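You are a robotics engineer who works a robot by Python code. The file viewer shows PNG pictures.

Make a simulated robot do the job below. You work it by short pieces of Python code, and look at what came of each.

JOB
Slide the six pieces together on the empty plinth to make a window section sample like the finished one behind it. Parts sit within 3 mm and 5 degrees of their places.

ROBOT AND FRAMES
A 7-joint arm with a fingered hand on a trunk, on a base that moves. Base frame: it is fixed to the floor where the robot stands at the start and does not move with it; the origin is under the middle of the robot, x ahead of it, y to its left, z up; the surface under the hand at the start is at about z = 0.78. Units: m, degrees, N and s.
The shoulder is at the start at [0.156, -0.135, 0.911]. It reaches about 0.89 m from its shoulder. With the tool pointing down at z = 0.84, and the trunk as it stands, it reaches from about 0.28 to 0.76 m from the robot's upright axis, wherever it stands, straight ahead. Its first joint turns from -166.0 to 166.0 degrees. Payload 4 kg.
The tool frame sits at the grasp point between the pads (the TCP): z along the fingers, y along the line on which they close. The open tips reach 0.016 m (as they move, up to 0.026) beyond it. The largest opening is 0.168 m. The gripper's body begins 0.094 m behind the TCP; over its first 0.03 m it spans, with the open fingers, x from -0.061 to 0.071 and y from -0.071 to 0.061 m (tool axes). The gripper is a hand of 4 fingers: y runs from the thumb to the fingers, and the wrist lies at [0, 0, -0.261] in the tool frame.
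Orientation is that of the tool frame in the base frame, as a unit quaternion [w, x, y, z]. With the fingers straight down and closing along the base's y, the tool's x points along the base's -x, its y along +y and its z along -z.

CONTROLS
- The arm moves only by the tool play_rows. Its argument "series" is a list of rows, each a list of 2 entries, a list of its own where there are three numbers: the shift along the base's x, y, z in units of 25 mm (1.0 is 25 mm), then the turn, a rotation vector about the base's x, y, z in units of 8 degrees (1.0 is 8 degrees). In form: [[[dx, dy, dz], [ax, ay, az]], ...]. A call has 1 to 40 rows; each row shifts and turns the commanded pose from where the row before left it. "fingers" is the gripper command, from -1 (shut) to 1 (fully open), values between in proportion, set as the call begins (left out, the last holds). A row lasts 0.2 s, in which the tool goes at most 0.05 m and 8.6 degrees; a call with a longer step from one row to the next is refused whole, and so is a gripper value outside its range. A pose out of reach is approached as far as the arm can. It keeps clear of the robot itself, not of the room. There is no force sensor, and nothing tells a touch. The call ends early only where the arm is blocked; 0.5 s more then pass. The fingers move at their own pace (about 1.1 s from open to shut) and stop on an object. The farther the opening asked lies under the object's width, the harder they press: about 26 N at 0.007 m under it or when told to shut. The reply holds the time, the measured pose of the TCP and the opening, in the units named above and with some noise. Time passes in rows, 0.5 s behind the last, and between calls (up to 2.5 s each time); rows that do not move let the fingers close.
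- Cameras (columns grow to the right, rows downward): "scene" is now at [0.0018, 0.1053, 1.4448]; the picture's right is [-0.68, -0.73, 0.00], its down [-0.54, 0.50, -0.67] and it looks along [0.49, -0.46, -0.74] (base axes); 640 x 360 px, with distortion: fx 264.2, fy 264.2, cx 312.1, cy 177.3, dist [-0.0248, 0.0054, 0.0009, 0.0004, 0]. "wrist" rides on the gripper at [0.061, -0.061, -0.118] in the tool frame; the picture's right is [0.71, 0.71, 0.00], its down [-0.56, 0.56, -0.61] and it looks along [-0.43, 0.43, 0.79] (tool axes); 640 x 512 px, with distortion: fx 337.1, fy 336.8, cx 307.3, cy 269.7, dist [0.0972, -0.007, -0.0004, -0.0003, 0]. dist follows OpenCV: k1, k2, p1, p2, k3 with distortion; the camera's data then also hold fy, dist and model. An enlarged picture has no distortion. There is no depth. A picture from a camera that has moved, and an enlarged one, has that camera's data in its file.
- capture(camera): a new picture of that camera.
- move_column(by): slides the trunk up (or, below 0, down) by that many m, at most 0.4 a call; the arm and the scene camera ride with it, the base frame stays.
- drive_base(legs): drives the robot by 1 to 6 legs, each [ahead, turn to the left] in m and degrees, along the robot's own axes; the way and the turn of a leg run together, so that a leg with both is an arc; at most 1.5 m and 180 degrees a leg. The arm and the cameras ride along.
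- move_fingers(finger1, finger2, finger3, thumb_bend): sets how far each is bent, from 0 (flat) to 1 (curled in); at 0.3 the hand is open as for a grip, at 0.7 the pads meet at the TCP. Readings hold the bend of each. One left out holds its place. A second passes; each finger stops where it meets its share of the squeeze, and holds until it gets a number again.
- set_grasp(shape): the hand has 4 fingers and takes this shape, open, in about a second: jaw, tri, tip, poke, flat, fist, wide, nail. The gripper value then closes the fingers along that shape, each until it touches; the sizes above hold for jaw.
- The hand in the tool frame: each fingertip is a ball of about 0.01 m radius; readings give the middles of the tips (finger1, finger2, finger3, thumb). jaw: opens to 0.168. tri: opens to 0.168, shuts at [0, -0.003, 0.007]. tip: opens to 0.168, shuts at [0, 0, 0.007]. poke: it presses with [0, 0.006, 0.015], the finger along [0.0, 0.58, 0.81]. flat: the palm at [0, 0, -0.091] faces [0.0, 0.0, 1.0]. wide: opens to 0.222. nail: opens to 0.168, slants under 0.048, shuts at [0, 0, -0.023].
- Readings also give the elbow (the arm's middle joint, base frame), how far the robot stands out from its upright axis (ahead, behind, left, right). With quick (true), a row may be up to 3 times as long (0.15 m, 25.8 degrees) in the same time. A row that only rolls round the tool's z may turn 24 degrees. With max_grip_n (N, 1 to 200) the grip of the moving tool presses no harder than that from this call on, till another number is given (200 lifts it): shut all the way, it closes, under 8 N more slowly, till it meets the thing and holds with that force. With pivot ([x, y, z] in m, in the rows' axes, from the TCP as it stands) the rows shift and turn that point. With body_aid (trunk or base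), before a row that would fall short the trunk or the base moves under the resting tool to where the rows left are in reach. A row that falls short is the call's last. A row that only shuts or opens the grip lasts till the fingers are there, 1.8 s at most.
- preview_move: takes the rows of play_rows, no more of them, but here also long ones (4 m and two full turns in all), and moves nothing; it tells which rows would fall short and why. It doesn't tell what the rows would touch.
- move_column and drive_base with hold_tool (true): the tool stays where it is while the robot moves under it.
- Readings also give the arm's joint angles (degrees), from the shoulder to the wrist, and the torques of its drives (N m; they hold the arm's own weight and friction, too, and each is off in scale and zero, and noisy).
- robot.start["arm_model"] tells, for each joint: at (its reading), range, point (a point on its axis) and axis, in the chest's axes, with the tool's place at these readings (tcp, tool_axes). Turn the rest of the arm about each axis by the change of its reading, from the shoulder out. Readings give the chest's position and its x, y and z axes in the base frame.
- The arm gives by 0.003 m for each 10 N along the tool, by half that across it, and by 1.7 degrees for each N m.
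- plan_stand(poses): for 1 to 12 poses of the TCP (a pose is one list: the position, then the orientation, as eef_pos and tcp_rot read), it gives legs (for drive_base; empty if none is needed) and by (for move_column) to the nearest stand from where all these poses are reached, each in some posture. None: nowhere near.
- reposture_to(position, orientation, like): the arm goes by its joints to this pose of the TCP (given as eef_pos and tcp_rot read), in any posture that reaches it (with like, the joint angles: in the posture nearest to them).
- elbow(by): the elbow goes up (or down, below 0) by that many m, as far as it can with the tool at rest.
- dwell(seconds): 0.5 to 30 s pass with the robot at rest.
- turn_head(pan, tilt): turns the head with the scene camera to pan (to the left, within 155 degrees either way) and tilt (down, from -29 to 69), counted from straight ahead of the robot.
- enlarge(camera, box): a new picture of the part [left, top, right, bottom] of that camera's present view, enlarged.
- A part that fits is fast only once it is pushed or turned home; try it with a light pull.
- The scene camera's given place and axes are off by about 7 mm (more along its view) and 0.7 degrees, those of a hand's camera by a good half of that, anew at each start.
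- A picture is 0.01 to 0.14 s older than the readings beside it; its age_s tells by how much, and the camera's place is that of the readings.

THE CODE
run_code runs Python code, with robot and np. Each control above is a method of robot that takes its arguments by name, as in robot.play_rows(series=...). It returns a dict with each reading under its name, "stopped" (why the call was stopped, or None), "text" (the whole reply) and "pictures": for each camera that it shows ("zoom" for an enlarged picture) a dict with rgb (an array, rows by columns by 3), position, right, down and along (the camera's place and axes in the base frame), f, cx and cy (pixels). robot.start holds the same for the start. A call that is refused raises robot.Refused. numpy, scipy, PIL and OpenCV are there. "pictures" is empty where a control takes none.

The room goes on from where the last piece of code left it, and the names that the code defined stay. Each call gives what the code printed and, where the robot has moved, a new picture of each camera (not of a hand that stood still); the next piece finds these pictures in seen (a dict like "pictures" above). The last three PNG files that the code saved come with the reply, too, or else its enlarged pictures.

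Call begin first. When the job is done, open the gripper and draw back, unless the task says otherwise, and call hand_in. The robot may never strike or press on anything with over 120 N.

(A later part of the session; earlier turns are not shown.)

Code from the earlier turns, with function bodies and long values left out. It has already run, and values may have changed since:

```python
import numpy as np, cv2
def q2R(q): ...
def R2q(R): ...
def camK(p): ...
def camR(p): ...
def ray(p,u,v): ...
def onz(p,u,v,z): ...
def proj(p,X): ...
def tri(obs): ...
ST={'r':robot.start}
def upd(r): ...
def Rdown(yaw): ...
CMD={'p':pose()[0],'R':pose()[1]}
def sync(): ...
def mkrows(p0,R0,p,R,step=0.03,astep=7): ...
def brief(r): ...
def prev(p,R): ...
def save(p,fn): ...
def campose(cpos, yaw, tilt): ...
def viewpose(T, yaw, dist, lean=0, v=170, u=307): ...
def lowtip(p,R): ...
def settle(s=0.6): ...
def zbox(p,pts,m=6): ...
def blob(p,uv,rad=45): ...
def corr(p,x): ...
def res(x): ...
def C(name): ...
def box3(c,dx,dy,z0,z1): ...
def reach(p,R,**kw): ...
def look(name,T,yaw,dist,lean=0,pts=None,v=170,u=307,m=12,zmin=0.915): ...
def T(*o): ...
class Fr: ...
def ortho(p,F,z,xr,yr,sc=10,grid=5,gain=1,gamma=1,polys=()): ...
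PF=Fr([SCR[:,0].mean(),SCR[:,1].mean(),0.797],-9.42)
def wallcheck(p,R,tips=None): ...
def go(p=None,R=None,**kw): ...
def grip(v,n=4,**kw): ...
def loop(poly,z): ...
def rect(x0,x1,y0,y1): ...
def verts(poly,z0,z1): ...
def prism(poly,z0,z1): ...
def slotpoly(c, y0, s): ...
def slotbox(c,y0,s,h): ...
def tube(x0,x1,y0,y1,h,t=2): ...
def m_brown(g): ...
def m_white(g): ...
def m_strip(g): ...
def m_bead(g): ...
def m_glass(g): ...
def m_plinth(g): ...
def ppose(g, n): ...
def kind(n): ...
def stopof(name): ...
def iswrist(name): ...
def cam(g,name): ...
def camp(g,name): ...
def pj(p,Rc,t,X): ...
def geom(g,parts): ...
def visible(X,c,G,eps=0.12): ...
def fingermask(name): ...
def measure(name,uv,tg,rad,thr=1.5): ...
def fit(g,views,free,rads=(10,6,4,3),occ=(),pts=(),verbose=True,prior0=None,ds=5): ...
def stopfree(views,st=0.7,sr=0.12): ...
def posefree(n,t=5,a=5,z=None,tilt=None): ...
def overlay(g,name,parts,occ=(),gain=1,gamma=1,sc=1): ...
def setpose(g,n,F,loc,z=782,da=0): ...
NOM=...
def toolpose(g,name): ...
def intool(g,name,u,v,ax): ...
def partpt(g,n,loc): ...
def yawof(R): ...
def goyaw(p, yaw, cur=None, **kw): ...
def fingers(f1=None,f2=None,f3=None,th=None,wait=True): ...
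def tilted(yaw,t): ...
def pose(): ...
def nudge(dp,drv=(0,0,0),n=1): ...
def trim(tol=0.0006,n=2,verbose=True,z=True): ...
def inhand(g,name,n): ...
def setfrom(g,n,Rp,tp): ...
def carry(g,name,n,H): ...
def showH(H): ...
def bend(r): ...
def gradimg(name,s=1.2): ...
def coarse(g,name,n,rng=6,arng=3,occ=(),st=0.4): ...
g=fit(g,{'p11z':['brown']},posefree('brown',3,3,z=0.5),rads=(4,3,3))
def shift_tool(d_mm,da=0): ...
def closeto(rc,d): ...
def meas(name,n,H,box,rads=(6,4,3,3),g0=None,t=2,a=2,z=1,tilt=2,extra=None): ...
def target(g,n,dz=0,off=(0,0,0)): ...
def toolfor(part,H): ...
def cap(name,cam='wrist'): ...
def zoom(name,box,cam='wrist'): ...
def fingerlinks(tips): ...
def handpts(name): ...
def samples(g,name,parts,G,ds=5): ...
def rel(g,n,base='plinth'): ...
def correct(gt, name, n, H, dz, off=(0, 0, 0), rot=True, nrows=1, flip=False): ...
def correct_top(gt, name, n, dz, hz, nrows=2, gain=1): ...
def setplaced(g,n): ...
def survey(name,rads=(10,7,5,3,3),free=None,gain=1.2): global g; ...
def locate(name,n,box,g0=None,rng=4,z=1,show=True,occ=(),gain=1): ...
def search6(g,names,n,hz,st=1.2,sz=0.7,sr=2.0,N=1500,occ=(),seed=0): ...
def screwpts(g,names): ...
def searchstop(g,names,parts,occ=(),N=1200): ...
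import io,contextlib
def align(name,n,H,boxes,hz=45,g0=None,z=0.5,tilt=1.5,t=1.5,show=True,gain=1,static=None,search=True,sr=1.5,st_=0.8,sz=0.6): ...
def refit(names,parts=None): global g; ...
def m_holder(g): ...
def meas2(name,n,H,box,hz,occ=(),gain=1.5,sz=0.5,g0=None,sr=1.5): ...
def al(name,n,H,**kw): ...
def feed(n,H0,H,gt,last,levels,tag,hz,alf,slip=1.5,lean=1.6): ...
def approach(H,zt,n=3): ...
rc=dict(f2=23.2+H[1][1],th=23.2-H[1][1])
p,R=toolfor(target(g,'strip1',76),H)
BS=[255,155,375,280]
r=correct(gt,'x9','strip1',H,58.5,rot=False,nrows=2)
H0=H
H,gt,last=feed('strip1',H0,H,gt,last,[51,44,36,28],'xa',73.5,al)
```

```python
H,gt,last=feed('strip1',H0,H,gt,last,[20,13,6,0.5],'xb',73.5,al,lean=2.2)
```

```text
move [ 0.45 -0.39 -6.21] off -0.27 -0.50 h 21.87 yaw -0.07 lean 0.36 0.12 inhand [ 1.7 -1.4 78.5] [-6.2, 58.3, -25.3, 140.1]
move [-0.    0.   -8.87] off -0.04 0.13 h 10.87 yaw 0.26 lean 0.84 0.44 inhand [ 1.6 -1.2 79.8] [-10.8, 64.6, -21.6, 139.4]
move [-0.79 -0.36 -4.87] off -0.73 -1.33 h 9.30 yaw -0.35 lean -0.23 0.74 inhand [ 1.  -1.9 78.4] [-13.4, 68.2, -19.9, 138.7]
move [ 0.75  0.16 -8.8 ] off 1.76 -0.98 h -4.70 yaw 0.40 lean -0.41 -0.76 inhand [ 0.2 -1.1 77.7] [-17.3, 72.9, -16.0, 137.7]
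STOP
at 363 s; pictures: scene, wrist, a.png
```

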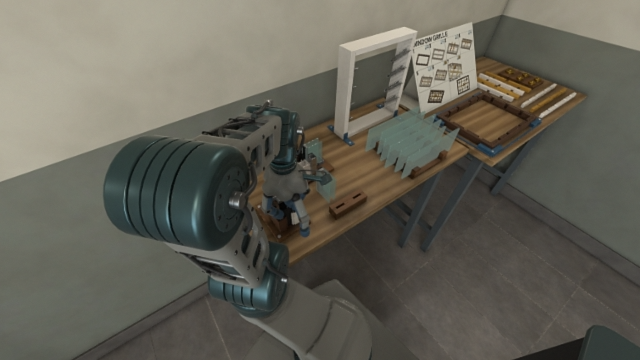

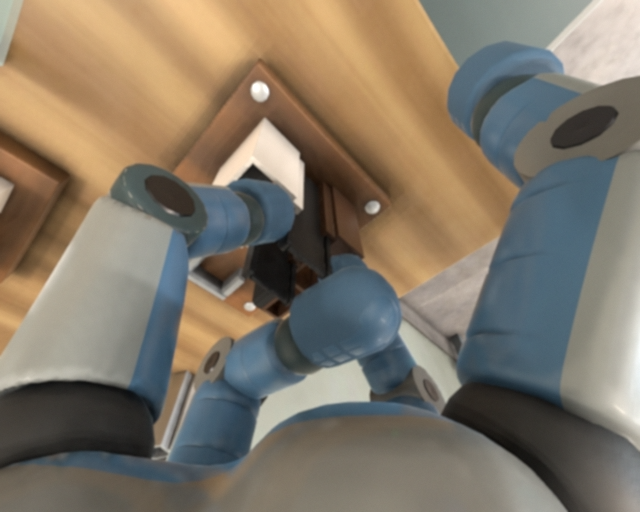

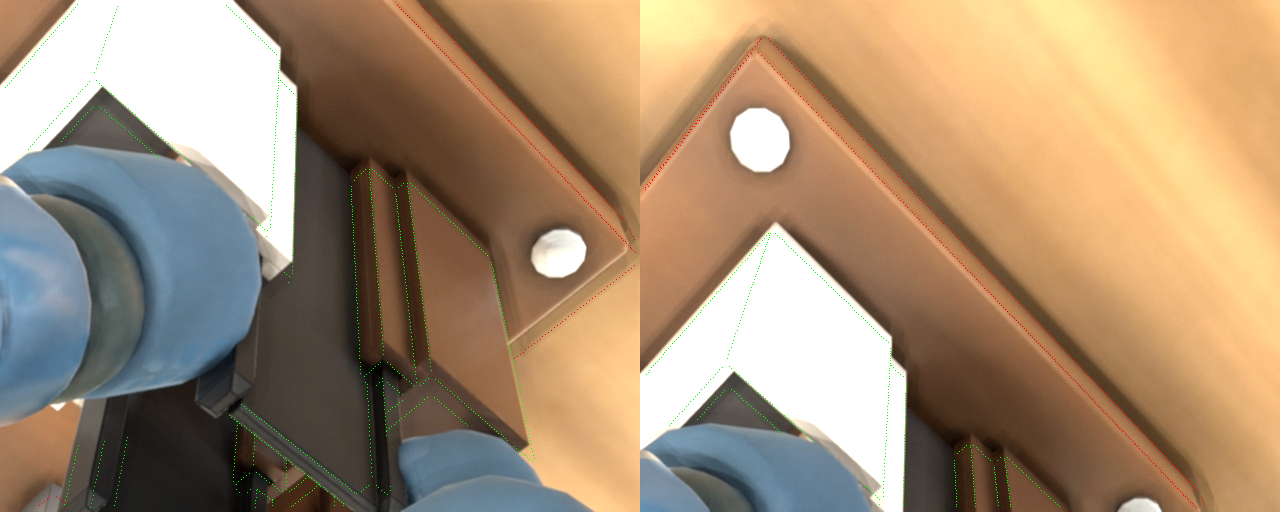

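```python
print(ST['r']['fingertips'],ST['r']['joint torques'])
fingers(f2=bend(28),th=bend(28)); fingers(f2=bend(36),th=bend(36))
go(CMD['p']+[0,0,0.035],step=0.008); go([0.385,-0.125,0.96],Rdown(-9)); settle()
setplaced(g,'strip1'); fingers(f2=0.38,th=0.38); fingers(f3=0.38); gt=survey('r4')
```

```text
[[0.0813, -0.0005, 0.0057], [0.001, 0.0237, 0.007], [0.0239, -0.0001, -0.0517], [0.0005, -0.019, 0.0064]] [-0.16, 0.02, -3.88, -5.51, -0.1, 0.07, 0.02]
bend [0.36, 0.61, 1.0, 0.61] tips [[81.3, -0.5, 5.7], [-0.7, 27.8, 7.0], [23.9, -0.1, -51.7], [0.9, -29.0, 7.1]] None
bend [0.36, 0.57, 1.0, 0.57] tips [[81.3, -0.5, 5.7], [0.7, 37.3, 7.0], [23.9, -0.1, -51.7], [0.4, -36.4, 7.0]] None
t 367.9 pos [ 0.3513 -0.1327  0.9064] err mm [-0.5 -1.4 -1. ] rot err [0. 0. 0.] w 0.0736 stop None
t 369.0 pos [ 0.3846 -0.1256  0.957 ] err mm [-0.4 -0.6 -3. ] rot err [-0.4 -0.1 -0.4] w 0.0736 stop None
bend [0.36, 0.38, 1.0, 0.38] tips [[81.3, -0.5, 5.7], [-0.2, 76.1, 7.3], [23.9, -0.1, -51.7], [-0.5, -77.1, 6.4]] None
bend [0.36, 0.38, 0.38, 0.38] tips [[81.3, -0.5, 5.7], [-0.2, 76.1, 7.3], [-77.5, 0.0, 6.5], [-0.5, -77.1, 6.4]] None
n 2235 med|r| 0.32 brown.x=-33.98(0.21) brown.y=26.85(0.33) brown.a=0.68(0.15) brown.z=-0.64(0.49) brown.rx=-0.23(0.32) brown.ry=0.03(0.23) white.x=-34.21(0.26) white.y=-24.17(0.23) white.a=-0.11(0.17) white.z=-0.31(0.45) white.rx=-0.10(0.25) white.ry=0.13(0.28) strip2.x=-22.20(0.28) strip2.y=3.21(0.44) strip2.a=-0.32(0.61) strip2.z=0.17(0.88) strip2.rx=0.01(0.34) strip2.ry=0.22(0.21) strip1.x=-46.01(0.25) strip1.y=2.70(0.47) strip1.a=0.23(0.46) strip1.z=-0.07(0.89) strip1.rx=0.15(0.34) strip1.ry=-0.01(0.20)
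stop corr [ 1.16  0.44 -0.39  0.1   0.01  0.01]
at 376 s; pictures: scene, wrist, a.png
```

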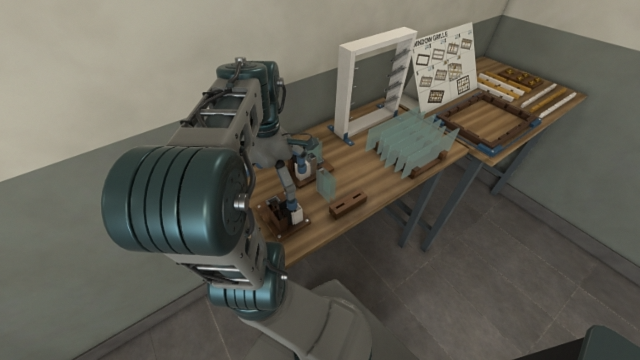

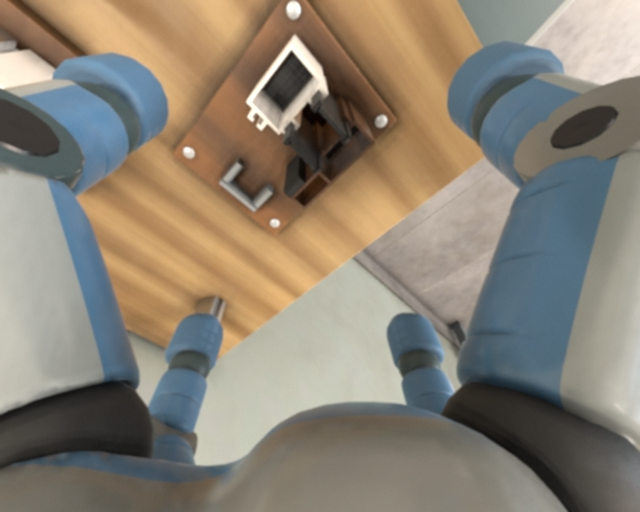

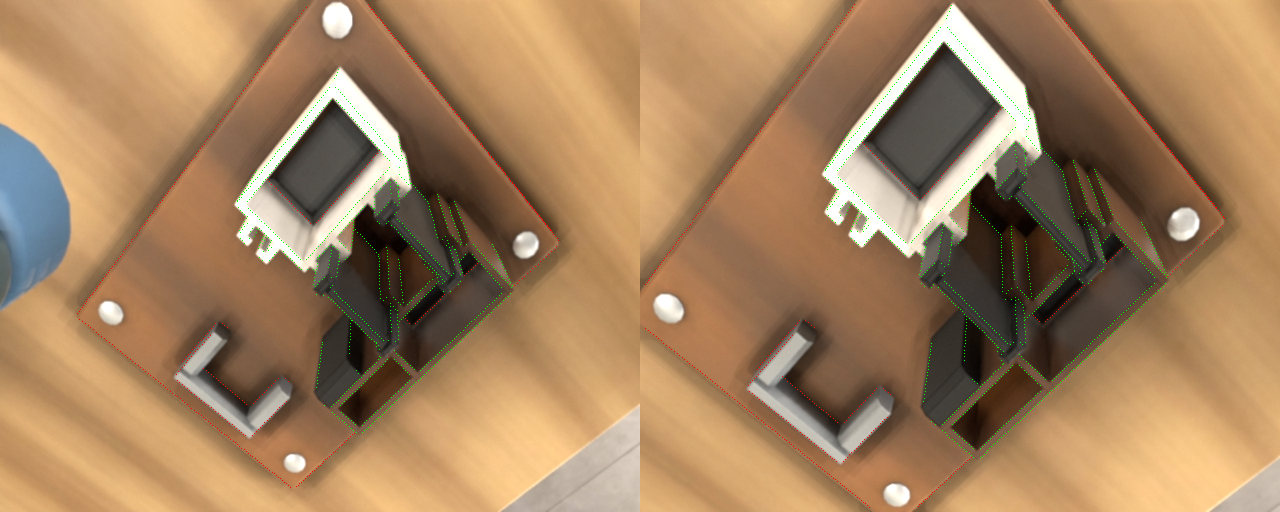

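```python
refit(['r4'])
Rp,tp=ppose(g,'plinth'); sl=Rp.T@(partpt(g,'white',(22,-2,0))-tp); print(sl)
NOM['bead']=(sl[0]+g['ab']/2+g['rx'],sl[1]-g['ry'],0); print(NOM['bead'])
fingers(f1=0.36,f3=bend(36),f2=bend(35),th=bend(35))
g['bead.z']=781.7
pb=partpt(g,'bead',(-1,3,61+7))/1000; print(pb)
go([0.52,-0.11,0.955],Rdown(g['bead.a'])); go(pb+[0,0,0.07]); go(pb+[0,0,0.04],step=0.012); settle(); trim(n=1); print(ST['r']['joint angles'])
BD_=[245,130,385,290]
H,gt=locate('y1','bead',BD_,z=0.7)
```

```text
pts [[0, -1], [0, 0], [0, -1], [0, -1], [0, 0], [-1, -1]]
n 2397 med|r| 0.32 brown.x=-34.02(0.09) brown.y=26.86(0.09) brown.a=0.64(0.13) white.x=-34.14(0.09) white.y=-24.13(0.08) white.a=-0.10(0.15) strip2.x=-21.95(0.15) strip2.y=3.19(0.16) strip2.a=-0.36(0.60) strip1.x=-46.03(0.12) strip1.y=2.47(0.16) strip1.a=0.24(0.45)
[-12.1419 -26.1681   0.    ]
(np.float64(2.5482593646006446), np.float64(-26.66806117365175), 0)
bend [0.36, 0.57, 0.57, 0.57] tips [[81.3, -0.5, 5.7], [0.4, 37.3, 5.7], [-37.2, 0.6, 7.3], [-0.1, -37.6, 6.9]] None
[ 0.6094 -0.1006  0.8497]
t 380.2 pos [ 0.5203 -0.1128  0.9555] err mm [ 0.3 -2.8  0.5] rot err [-0.  -0.1 -0.3] w 0.0736 stop None
t 381.5 pos [ 0.6095 -0.1023  0.9214] err mm [ 0.1 -1.7  1.7] rot err [-0.1  0.4 -0.4] w 0.0736 stop None
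t 382.5 pos [ 0.6103 -0.1027  0.8901] err mm [ 0.9 -2.1  0.4] rot err [-0.1  0.1 -0.3] w 0.0736 stop None
t 384.1 pos [ 0.6088 -0.1004  0.8901] err mm [-0.6  0.2  0.4] rot err [ 0.3 -0.1  0.1] w 0.0736 stop None
[-21.6, 44.2, 25.2, 84.4, -0.9, 70.4, -74.3]
coarse bead 3.49 0.0 [ 1.2 -0.4]
n 388 med|r| 0.54 bead.x=609.42(0.19) bead.y=-103.88(0.04) bead.a=-37.32(0.23) bead.z=782.44(0.36)
in hand: t [ -2.63  -4.91 106.33] z axis [0.03 0.23] x axis yaw -180.0
at 384 s; pictures: scene, wrist, a.png
```

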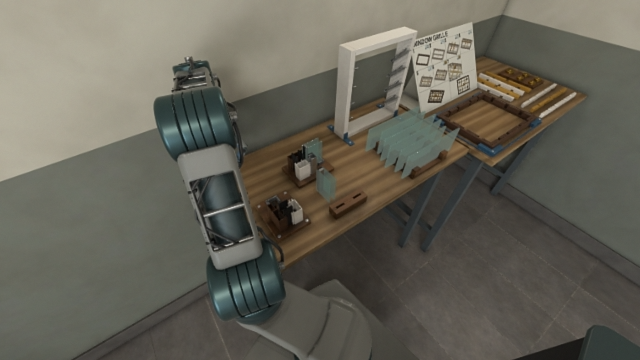

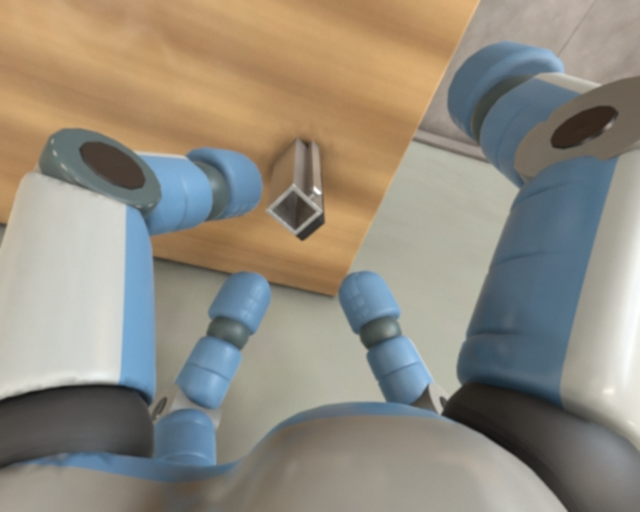

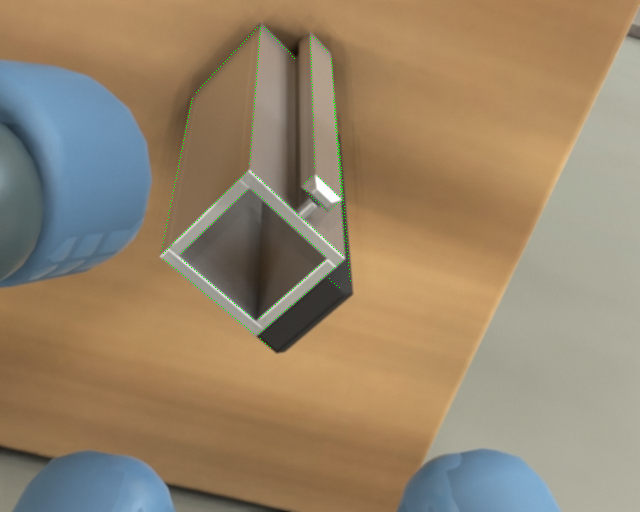

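```python
def approach(H,t,n=3,gain=1):
    d=H[1]-np.array(t,float); d[:2]*=gain; nudge(CMD['R']@d/1000,n=n); settle(0.6); sync()
approach(H,(-1,-3,82)); H,gt=locate('y2','bead',BD_,z=0.7)
approach(H,(-1,-3,67.5),gain=0.7); BD_=[250,145,380,290]; H,gt=locate('y3','bead',BD_,z=1)
```

```text
coarse bead 3.24 1.0 [ 0.4 -0.8]
n 452 med|r| 0.48 bead.x=607.52(0.17) bead.y=-104.72(0.04) bead.a=-37.26(0.19) bead.z=783.71(0.28)
in hand: t [-2.14 -2.73 82.39] z axis [0.07 0.19] x axis yaw 179.84
coarse bead 3.21 0.0 [ 0.4 -0.4]
n 514 med|r| 0.48 bead.x=607.69(0.14) bead.y=-104.27(0.03) bead.a=-37.69(0.16) bead.z=783.13(0.21)
in hand: t [-0.84 -2.97 66.13] z axis [0.18 0.27] x axis yaw -179.68
at 387 s; pictures: scene, wrist, a.png
```

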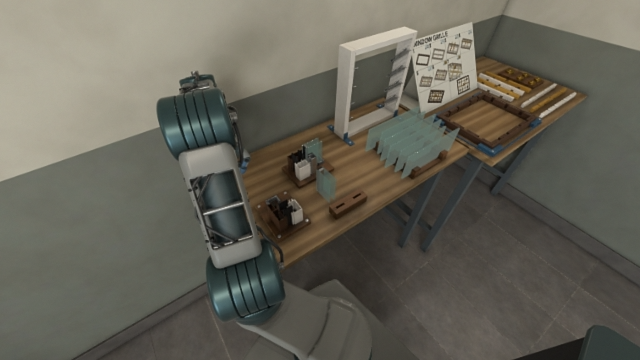

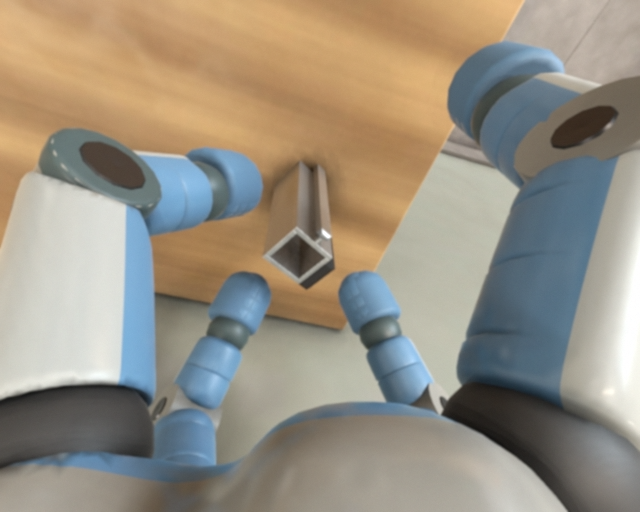

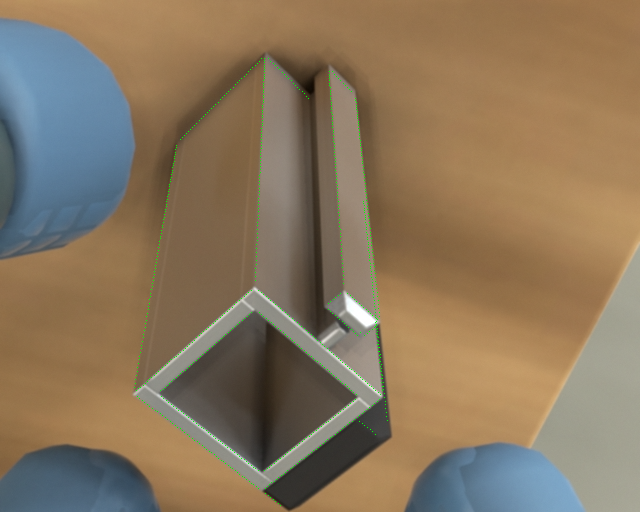

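```python
vv={n:['bead'] for n in ['b0d','b1d','b2d','y1z','y2z','y3z']}
gb=dict(g)
for n,gg in (('y1z',None),('y2z',None),('y3z',None)):
    gb=searchstop(gb,[n],['bead'])
gb['bead.z']=781.3
for k in range(2): gb=fit(gb,vv,{**stopfree(vv,0.8,0.1),**posefree('bead',2,1),'hb':3,'ab':.6,'bb':.6,'rx':.5,'ry':.5,'ct':.5},rads=(6,4,3,3))
for n in vv: print(n,np.round([gb[stopof(n)+'.%d'%i] for i in range(6)],2))
showH(inhand(gb,'y3z','bead'))
ims=[overlay(gb,n,['bead']) for n in vv]; ims=[cv2.copyMakeBorder(i,0,512-i.shape[0],0,640-i.shape[1],0) for i in ims]
save(np.vstack([np.hstack(ims[:3]),np.hstack(ims[3:])]),'a.png')
```

```text
n 2575 med|r| 0.40 bead.x=608.19(0.36) bead.y=-103.92(0.34) bead.a=-37.47(0.09) hb=71.72(0.20) ab=20.40(0.04) bb=20.98(0.04) rx=4.52(0.04) ry=0.50(0.05) ct=1.59(0.14)
n 2575 med|r| 0.39 bead.x=608.18(0.36) bead.y=-103.93(0.34) bead.a=-37.47(0.09) hb=71.72(0.20) ab=20.40(0.04) bb=20.98(0.04) rx=4.52(0.04) ry=0.50(0.05) ct=1.57(0.14)
b0d [-0.54 -0.15  0.21  0.    0.03  0.01]
b1d [-0.53 -0.02  0.4   0.    0.06  0.  ]
b2d [ 0.75 -0.88 -0.97 -0.04 -0.   -0.03]
y1z [-0.86 -0.14  0.21  0.05  0.06 -0.02]
y2z [ 0.72  0.79 -0.91  0.02 -0.01  0.  ]
y3z [ 0.47  0.42 -0.17 -0.05 -0.02  0.02]
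in hand: t [-0.79 -2.95 67.81] z axis [0.13 0.25] x axis yaw -179.88
at 387 s; pictures: a.png
```

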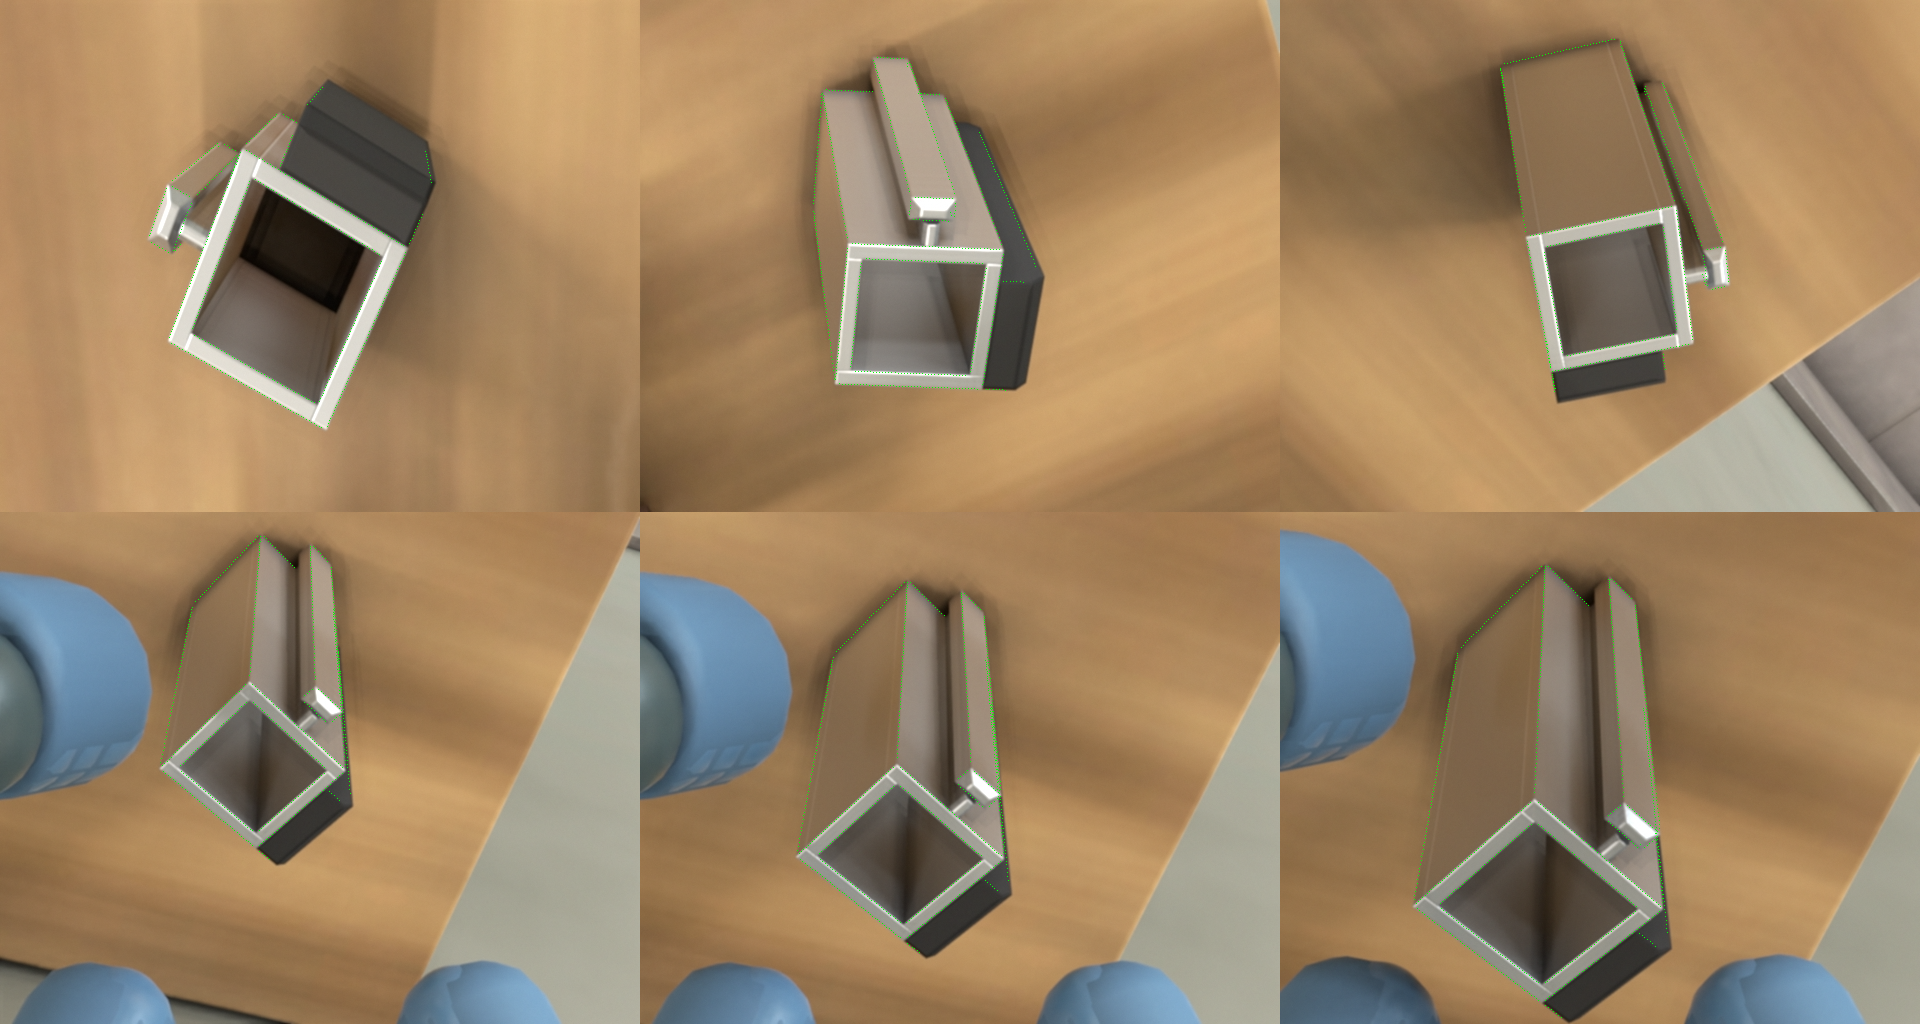

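```python
g['hb']=72; H=inhand(gb,'y3z','bead')
rc=dict(f2=26.2+H[1][1],th=20.2-H[1][1]); print(rc)
closeto(rc,3.5); closeto(rc,0); closeto(rc,dict(f2=-4.0,th=-2.8))
H,gt=meas2('y4','bead',H,BD_,61,gain=1)
go(CMD['p']+[0,0,0.012],step=0.004); settle(1)
H,gt=meas2('y5','bead',H,BD_,61,gain=1,sr=2.5); print(ST['r']['fingertips'])
```

```text
{'f2': np.float64(23.245037497121157), 'th': np.float64(23.154962502878842)}
bend [0.36, 0.62, 0.57, 0.62] tips [[81.3, -0.5, 5.7], [0.4, 27.1, 7.0], [-37.2, 0.6, 7.3], [0.7, -26.7, 7.1]] None
bend [0.36, 0.63, 0.57, 0.63] tips [[81.3, -0.5, 5.7], [0.1, 24.9, 7.2], [-37.2, 0.6, 7.3], [-0.7, -23.6, 7.1]] None
bend [0.36, 0.64, 0.57, 0.66] tips [[81.3, -0.5, 5.7], [0.6, 22.1, 6.8], [-37.2, 0.6, 7.3], [0.2, -19.6, 6.5]] None
search 3.356 [-0.11 -0.23 -0.26  0.67 -0.74  0.34]
n 476 med|r| 0.49 bead.x=608.02(0.16) bead.y=-103.81(0.08) bead.a=-37.11(0.15) bead.z=781.17(0.22) bead.rx=0.91(0.10) bead.ry=0.01(0.09)
in hand: t [-0.83 -2.3  68.06] z axis [ 0.16 -0.67] x axis yaw 179.73
  grip point in tool [-0.66 -3.01  7.06]
t 393.7 pos [ 0.6091 -0.102   0.8609] err mm [-0.8  1.  -0.6] rot err [ 0.   0.1 -0.1] w 0.0681 stop None
search 3.373 [-0.19 -0.02  0.15  0.33  0.02 -0.11]
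n 474 med|r| 0.31 bead.x=608.01(0.13) bead.y=-101.28(0.06) bead.a=-37.40(0.15) bead.z=792.96(0.21) bead.rx=1.27(0.08) bead.ry=0.14(0.08)
in hand: t [-0.58 -2.16 67.97] z axis [ 0.03 -0.95] x axis yaw -179.92
  grip point in tool [-0.55 -3.17  6.98]
[[0.0813, -0.0005, 0.0057], [0.0006, 0.0221, 0.0068], [-0.0372, 0.0006, 0.0073], [0.0002, -0.0196, 0.0065]]
at 395 s; pictures: scene, wrist, a.png
```

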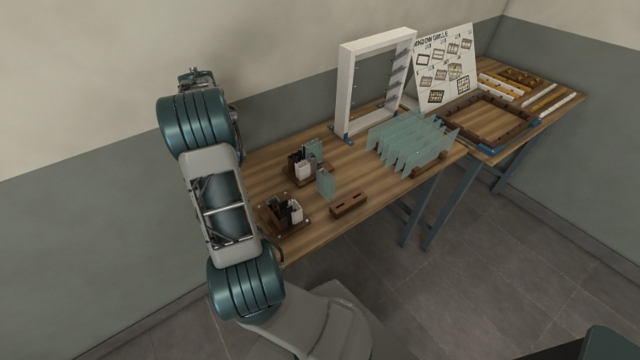

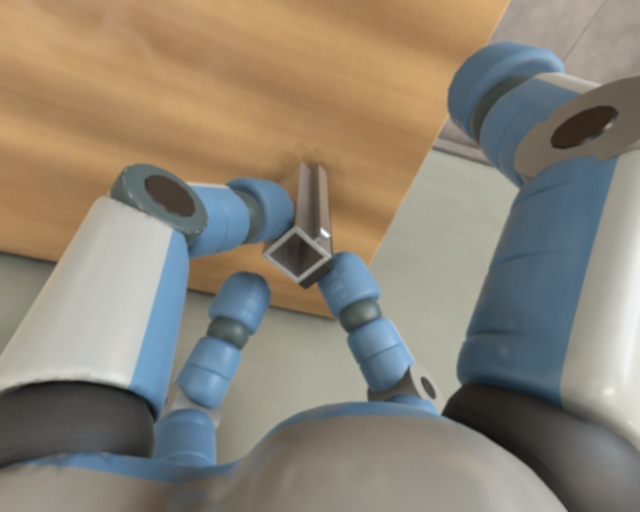

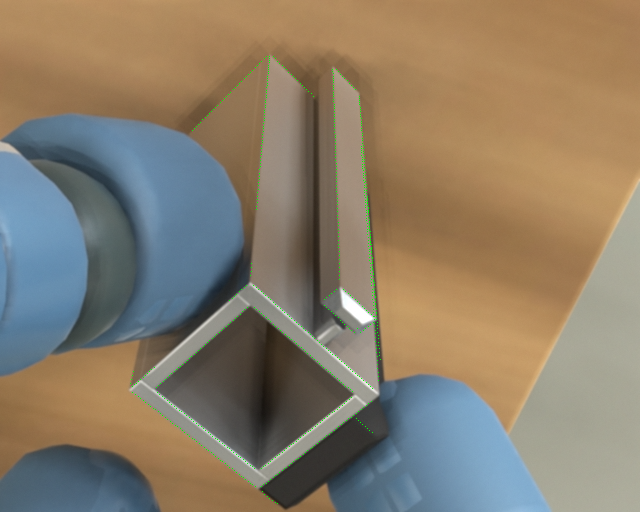

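```python
go(CMD['p']+[0,0,0.09],step=0.02)
p,R=toolfor(target(g,'bead',74),H); print(p)
go([p[0],p[1],0.962],R,step=0.02,astep=4); go(p,step=0.01); settle(); brief(ST['r']); print(ST['r']['joint angles'],ST['r']['fingertips'])
H,gt=meas2('y6','bead',H,BD_,61,gain=1); H0=H
BXB=[[250,140,380,290],[270,30,450,190]]
def alb(name,n,H,**kw):
    k=dict(hz=61,sr=0.7,st_=0.4,sz=0.4,z=0.3,tilt=0.7,t=1,gain=1.1); k.update(kw); return align(name,n,H,BXB,**k)
H,gt=alb('y7','bead',H0)
r=correct(gt,'y7','bead',H,64,nrows=3); print(r['joint angles']); H,gt=alb('y8','bead',H0)
r=correct(gt,'y8','bead',H,58.5,rot=False,nrows=2); print(r['joint angles']); H,gt=alb('y9','bead',H0); last='y9'
```

```text
t 396.1 pos [ 0.6098 -0.103   0.9502] err mm [-0.1  0.  -1.3] rot err [-0.  0.  0.] w 0.0681 stop None
[ 0.394  -0.1636  0.9375]
t 399.0 pos [ 0.3931 -0.1634  0.961 ] err mm [-0.9  0.2 -1. ] rot err [-0.3 -0.3  0.1] w 0.0681 stop None
t 400.1 pos [ 0.3913 -0.1635  0.9367] err mm [-2.7  0.1 -0.8] rot err [-0.3 -0.2 -0. ] w 0.0681 stop None
t 400.7 pos [ 0.3913 -0.1634  0.9364] err mm [-2.7  0.2 -1.1] rot err [-0.3 -0.2 -0. ] w 0.0681 stop None
[-14.1, 62.5, -12.4, 120.9, 2.5, 70.6, -131.7] [[0.0813, -0.0005, 0.0057], [0.0006, 0.0221, 0.0068], [-0.0372, 0.0006, 0.0073], [0.0002, -0.0196, 0.0065]]
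search 3.314 [ 0.   -0.02  0.13  0.02  0.15  0.14]
n 468 med|r| 0.33 bead.x=392.03(0.10) bead.y=-165.45(0.09) bead.a=-9.00(0.15) bead.z=868.95(0.21) bead.rx=-0.25(0.08) bead.ry=-0.20(0.08)
in hand: t [-0.56 -2.19 67.89] z axis [-0.04 -0.95] x axis yaw -179.98
  grip point in tool [-0.6  -3.21  6.9 ]
search 3.323 [-0.08  0.01  0.08  0.    0.03  0.08]
pts [[1, -2], [1, -2]]
n 2646 med|r| 0.43 bead.x=393.27(0.09) bead.y=-164.59(0.08) bead.a=-9.01(0.15) bead.z=869.75(0.19) bead.rx=-0.29(0.08) bead.ry=-0.02(0.08)
in hand: t [-0.55 -2.2  67.84] z axis [-0.02 -0.98] x axis yaw 179.99
stop corr [ 1.9   1.03  1.03 -0.04  0.21 -0.04]
>> bead off target x,y: -1.09 2.22  height 74.21  yaw -0.00  lean -0.02 0.29
move mm [  0.69  -2.71 -10.19] deg [ 0.29 -0.03  0.  ]
[-13.8, 62.5, -11.5, 122.0, 2.2, 68.6, -131.8]
search 3.32 [-0.04  0.03 -0.02 -0.    0.04  0.14]
pts [[1, -2], [1, -2]]
n 2669 med|r| 0.44 bead.x=393.87(0.09) bead.y=-167.95(0.08) bead.a=-9.04(0.15) bead.z=860.28(0.19) bead.rx=-0.33(0.08) bead.ry=-0.00(0.08)
in hand: t [-0.58 -2.18 67.9 ] z axis [-0.02 -0.96] x axis yaw -179.98
stop corr [ 1.05  0.21  1.16 -0.09  0.23 -0.05]
>> bead off target x,y: 0.03 -1.00  height 64.74  yaw -0.03  lean -0.00 0.33
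move mm [ 0.12  1.   -6.24] deg [0. 0. 0.]
[-13.9, 62.1, -10.6, 122.3, 2.3, 67.9, -131.5]
search 3.317 [-0.09  0.02  0.1  -0.01  0.01  0.17]
pts [[1, -2], [1, -2]]
n 2673 med|r| 0.45 bead.x=394.65(0.09) bead.y=-166.54(0.08) bead.a=-9.02(0.15) bead.z=854.44(0.19) bead.rx=-0.06(0.08) bead.ry=0.41(0.08)
in hand: t [-0.57 -2.2  67.84] z axis [ 0.   -0.97] x axis yaw -179.99
stop corr [ 1.7  -0.12  1.37 -0.04  0.19 -0.05]
>> bead off target x,y: 0.58 0.52  height 58.90  yaw -0.01  lean 0.41 0.06
at 404 s; pictures: scene, wrist, a.png
```

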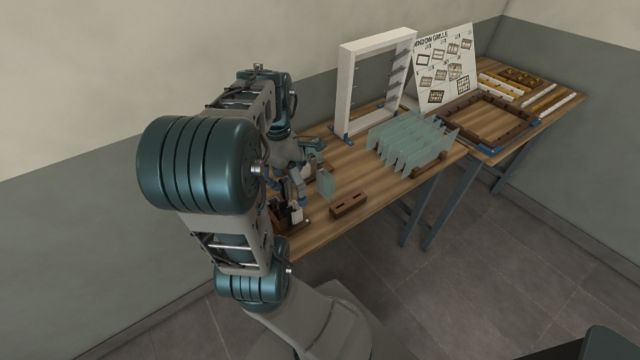

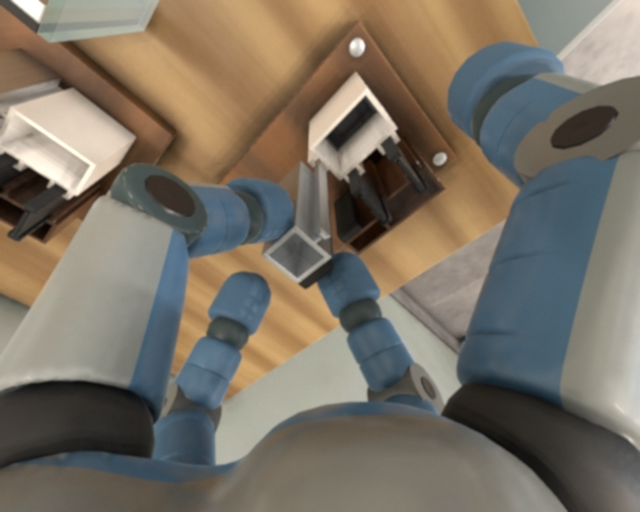

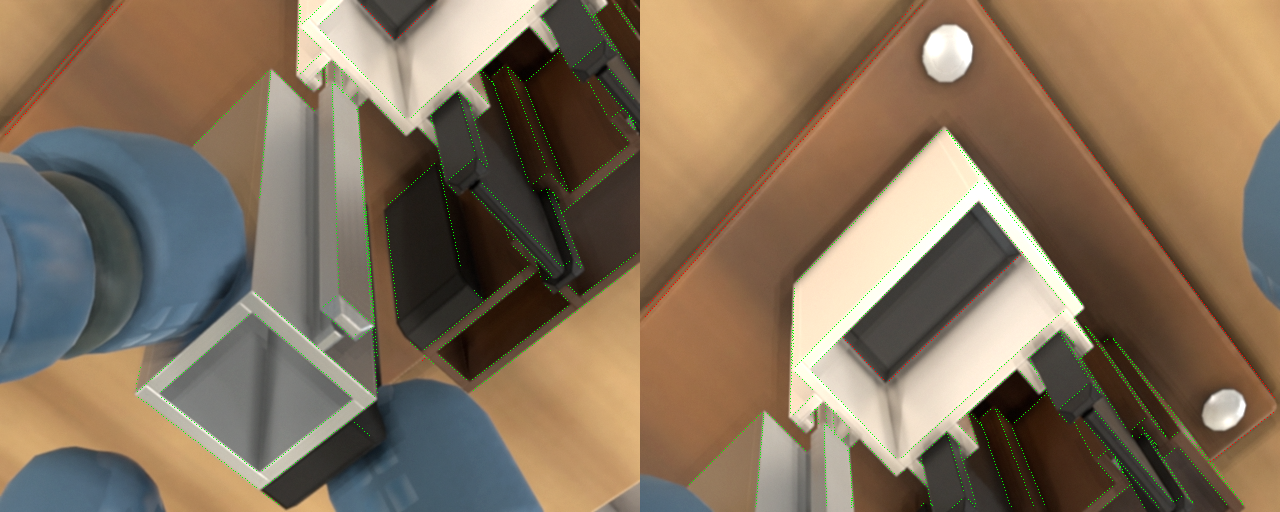

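```python
for i in range(4):
    tt,a,tl=rel(gt,'bead'); e=tt[:2]-NOM['bead'][:2]-[0.25,0]
    if abs(e[0])<0.4 and abs(e[1])<0.4: break
    nudge(PF.R@np.r_[-e*0.6,min(0,57.3-tt[2])*0.6]/1000); settle(0.5); sync(); last='y1%d'%i; H,gt=alb(last,'bead',H0)
else: raise SystemExit
nudge([0,0,(51-tt[2])/1000],n=4); r=settle(0.5); sync(); print(r['fingertips']); last='y20'; H,gt=alb(last,'bead',H0,sz=1.5,z=1,sr=1.5)
```

```text
search 3.313 [-0.07  0.03  0.05 -0.02 -0.02  0.19]
pts [[1, -2], [1, -2]]
n 2676 med|r| 0.44 bead.x=394.66(0.09) bead.y=-166.47(0.08) bead.a=-9.02(0.15) bead.z=853.22(0.19) bead.rx=-0.04(0.08) bead.ry=0.42(0.08)
in hand: t [-0.59 -2.19 67.86] z axis [ 0.01 -0.97] x axis yaw 180.0
stop corr [ 0.63  0.66  0.57 -0.12  0.21 -0.05]
>> bead off target x,y: 0.59 0.58  height 57.68  yaw -0.01  lean 0.42 0.04
search 3.321 [-0.09  0.03  0.06 -0.02 -0.01  0.14]
pts [[1, -2], [1, -2]]
n 2668 med|r| 0.44 bead.x=394.08(0.09) bead.y=-167.09(0.08) bead.a=-9.00(0.15) bead.z=853.79(0.19) bead.rx=-0.06(0.08) bead.ry=0.43(0.08)
in hand: t [-0.58 -2.19 67.86] z axis [-0.   -0.97] x axis yaw 179.99
stop corr [-0.33  0.19  0.66 -0.05  0.3  -0.07]
>> bead off target x,y: 0.11 -0.12  height 58.25  yaw 0.01  lean 0.43 0.06
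[[0.0813, -0.0005, 0.0057], [0.0003, 0.0206, 0.009], [-0.0372, 0.0006, 0.0073], [0.0, -0.0219, 0.0067]]
search 3.163 [ 1.06 -0.79  3.74 -0.24  2.68 -0.34]
pts [[1, -2], [1, -2]]
n 2616 med|r| 0.49 bead.x=391.74(0.10) bead.y=-167.95(0.09) bead.a=-9.26(0.17) bead.z=850.52(0.23) bead.rx=-0.46(0.08) bead.ry=2.78(0.08)
in hand: t [ 0.92 -3.54 63.76] z axis [-2.34 -0.55] x axis yaw -179.79
stop corr [ 0.73  0.25  1.24 -0.08  0.2  -0.14]
>> bead off target x,y: -2.07 -1.33  height 54.97  yaw -0.25  lean 2.78 0.44
at 408 s; pictures: scene, wrist, a.png
```

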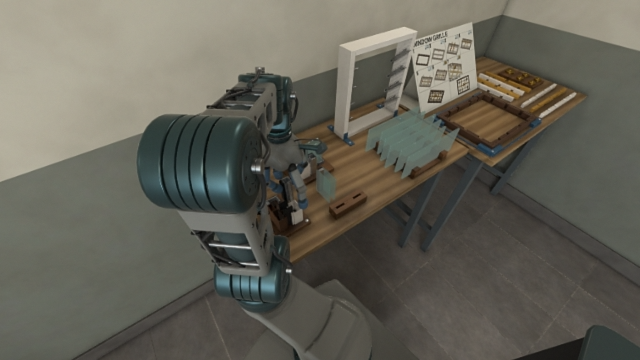

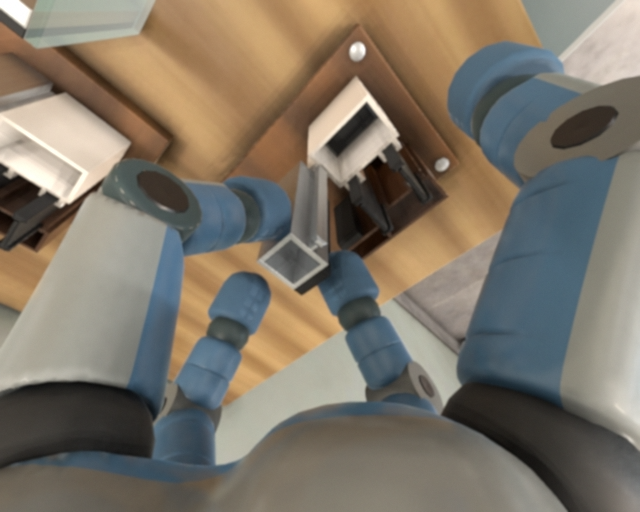

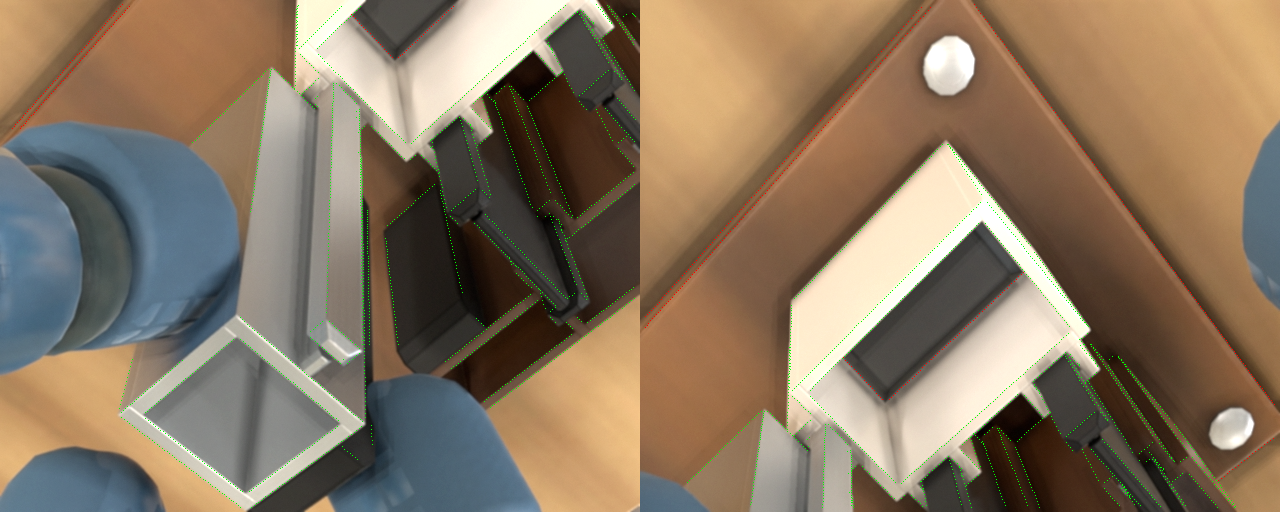

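```python
nudge([0,0,0.013],n=4); settle(0.6); sync()
H,gt=alb('y21','bead',H,hz=57,sz=1.5,z=1,sr=2,st_=1); H0=H
r=correct(gt,'y21','bead',H,64,off=(0.4,0,0),nrows=2); H,gt=alb('y22','bead',H0,hz=57); H0=H; last='y22'
def creep(n,H0,H,gt,last,tag,alf,hz,levels,aim=(0,0),tol=0.45,maxit=14,quiet=True,zgate=56.5):
    i=0; levels=list(levels)
    while levels and i<maxit:
        tt,a,tl=rel(gt,n); e=tt[:2]-NOM[n][:2]-np.array(aim)
        big=np.abs(e).max()>tol
        if big and levels[0]<zgate and tt[2]>54.5: dz=min(0,(zgate-tt[2])*0.4)
        else: dz=levels.pop(0)-tt[2]
        d=np.r_[-e*0.55*(np.abs(e)>0.25),dz]
        nudge(PF.R@d/1000,n=max(1,int(np.ceil(abs(dz)/1.5)))); r=settle(0.5); sync(); last='%s%d'%(tag,i); i+=1
        with contextlib.redirect_stdout(io.StringIO()): H,gt=alf(last,n,H0,hz=hz,sz=0.7,z=0.5,sr=1.0)
        tt,a,tl=rel(gt,n); print('move',np.round(d,2),'off %.2f %.2f h %.2f yaw %.2f lean %.2f %.2f'%(tt[0]-NOM[n][0],tt[1]-NOM[n][1],tt[2],(a+90)%180-90,*tl),'inhand',np.round(H[1],1))
        if abs(H[1][2]-H0[1][2])>0.9: print('STOP slip'); break
    return H,gt,last
H,gt,last=creep('bead',H0,H,gt,last,'ya',alb,57,[61.5,59.5,58,56.5],aim=(0.4,0))
```

```text
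search 3.153 [ 0.17  1.78 -0.46  3.67 -0.34  0.37]
pts [[1, -2], [1, -2]]
n 2660 med|r| 0.42 bead.x=391.86(0.10) bead.y=-163.04(0.10) bead.a=-8.98(0.18) bead.z=861.72(0.24) bead.rx=3.13(0.08) bead.ry=2.95(0.08)
in hand: t [ 1.09  1.89 64.14] z axis [-2.5  -4.16] x axis yaw 179.85
stop corr [ 2.71  0.4   1.06  0.03  0.03 -0.02]
>> bead off target x,y: -2.72 3.53  height 66.17  yaw 0.03  lean 2.95 -3.12
move mm [-0.18 -0.01 -2.23] deg [-3.55 -2.42 -0.03]
search 3.306 [-0.11 -0.01  0.2   0.06  0.1   0.09]
pts [[1, -2]]
n 2527 med|r| 0.42 bead.x=394.59(0.10) bead.y=-166.67(0.08) bead.a=-9.03(0.17) bead.z=860.52(0.19) bead.rx=0.31(0.07) bead.ry=0.04(0.08)
in hand: t [ 1.22  1.88 64.04] z axis [-2.59 -4.18] x axis yaw 179.88
stop corr [ 2.3   0.21  1.07 -0.07  0.16 -0.05]
>> bead off target x,y: 0.55 0.38  height 64.97  yaw -0.02  lean 0.04 -0.31
move [-0.   -0.21 -3.47] off 1.28 1.19 h 61.21 yaw -0.01 lean -0.33 -0.03 inhand [ 1.2  1.9 64.1]
move [-0.49 -0.65 -1.71] off 0.24 -0.59 h 59.76 yaw -0.01 lean -0.30 -0.03 inhand [ 1.3  1.9 64.1]
move [ 0.    0.33 -1.76] off 0.53 -0.19 h 58.02 yaw -0.00 lean -0.29 -0.03 inhand [ 1.3  1.9 64.1]
move [-0.    0.   -1.52] off 0.86 -0.15 h 55.65 yaw -0.03 lean -0.32 -0.02 inhand [ 1.2  1.9 64.1]
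at 416 s; pictures: scene, wrist, a.png
```

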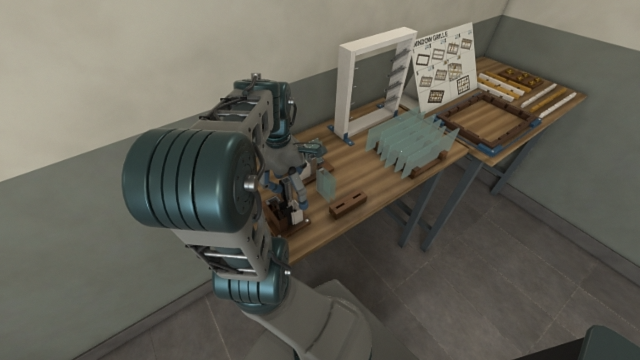

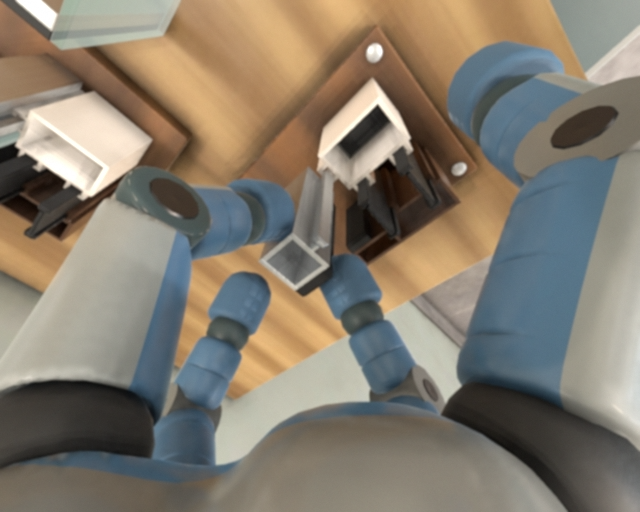

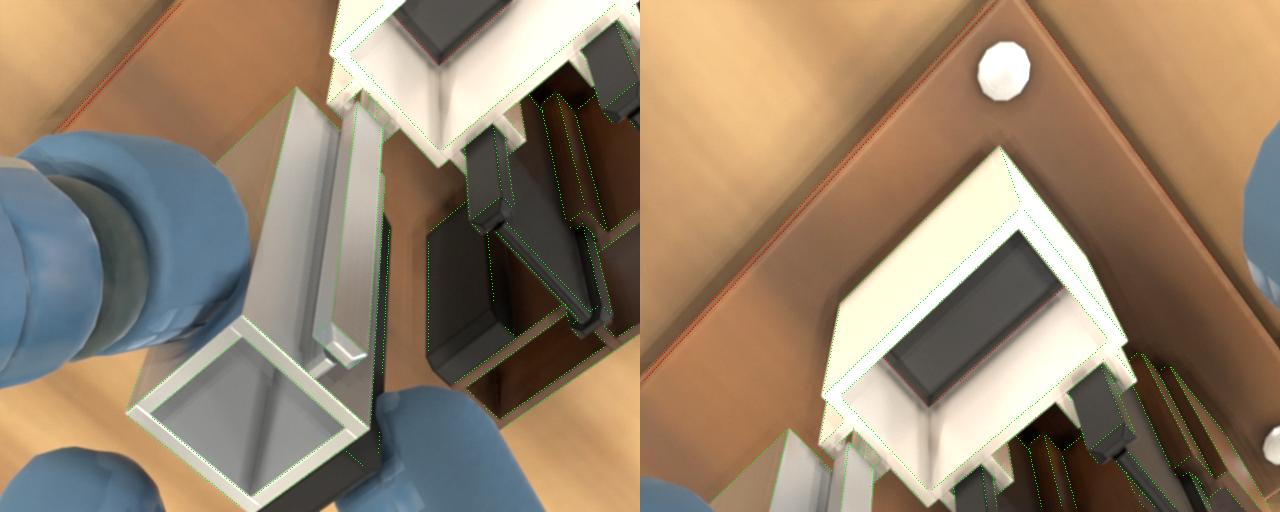

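```python
H0=H
H,gt,last=creep('bead',H0,H,gt,last,'yb',alb,57,[54.2,52.5,50],aim=(0.6,0),tol=0.7)
```

```text
move [-0.14  0.   -1.45] off 0.62 -0.12 h 54.50 yaw -0.05 lean -0.15 -0.04 inhand [ 1.4  1.9 64.1]
move [-0.  0. -2.] off 0.35 -0.06 h 53.24 yaw -0.07 lean 0.17 -0.02 inhand [ 1.7  1.9 64.1]
move [ 0.    0.   -3.24] off -0.02 0.28 h 49.92 yaw -0.07 lean -0.35 -0.14 inhand [ 1.3  1.8 64.1]
at 420 s; pictures: scene, wrist, a.png
```

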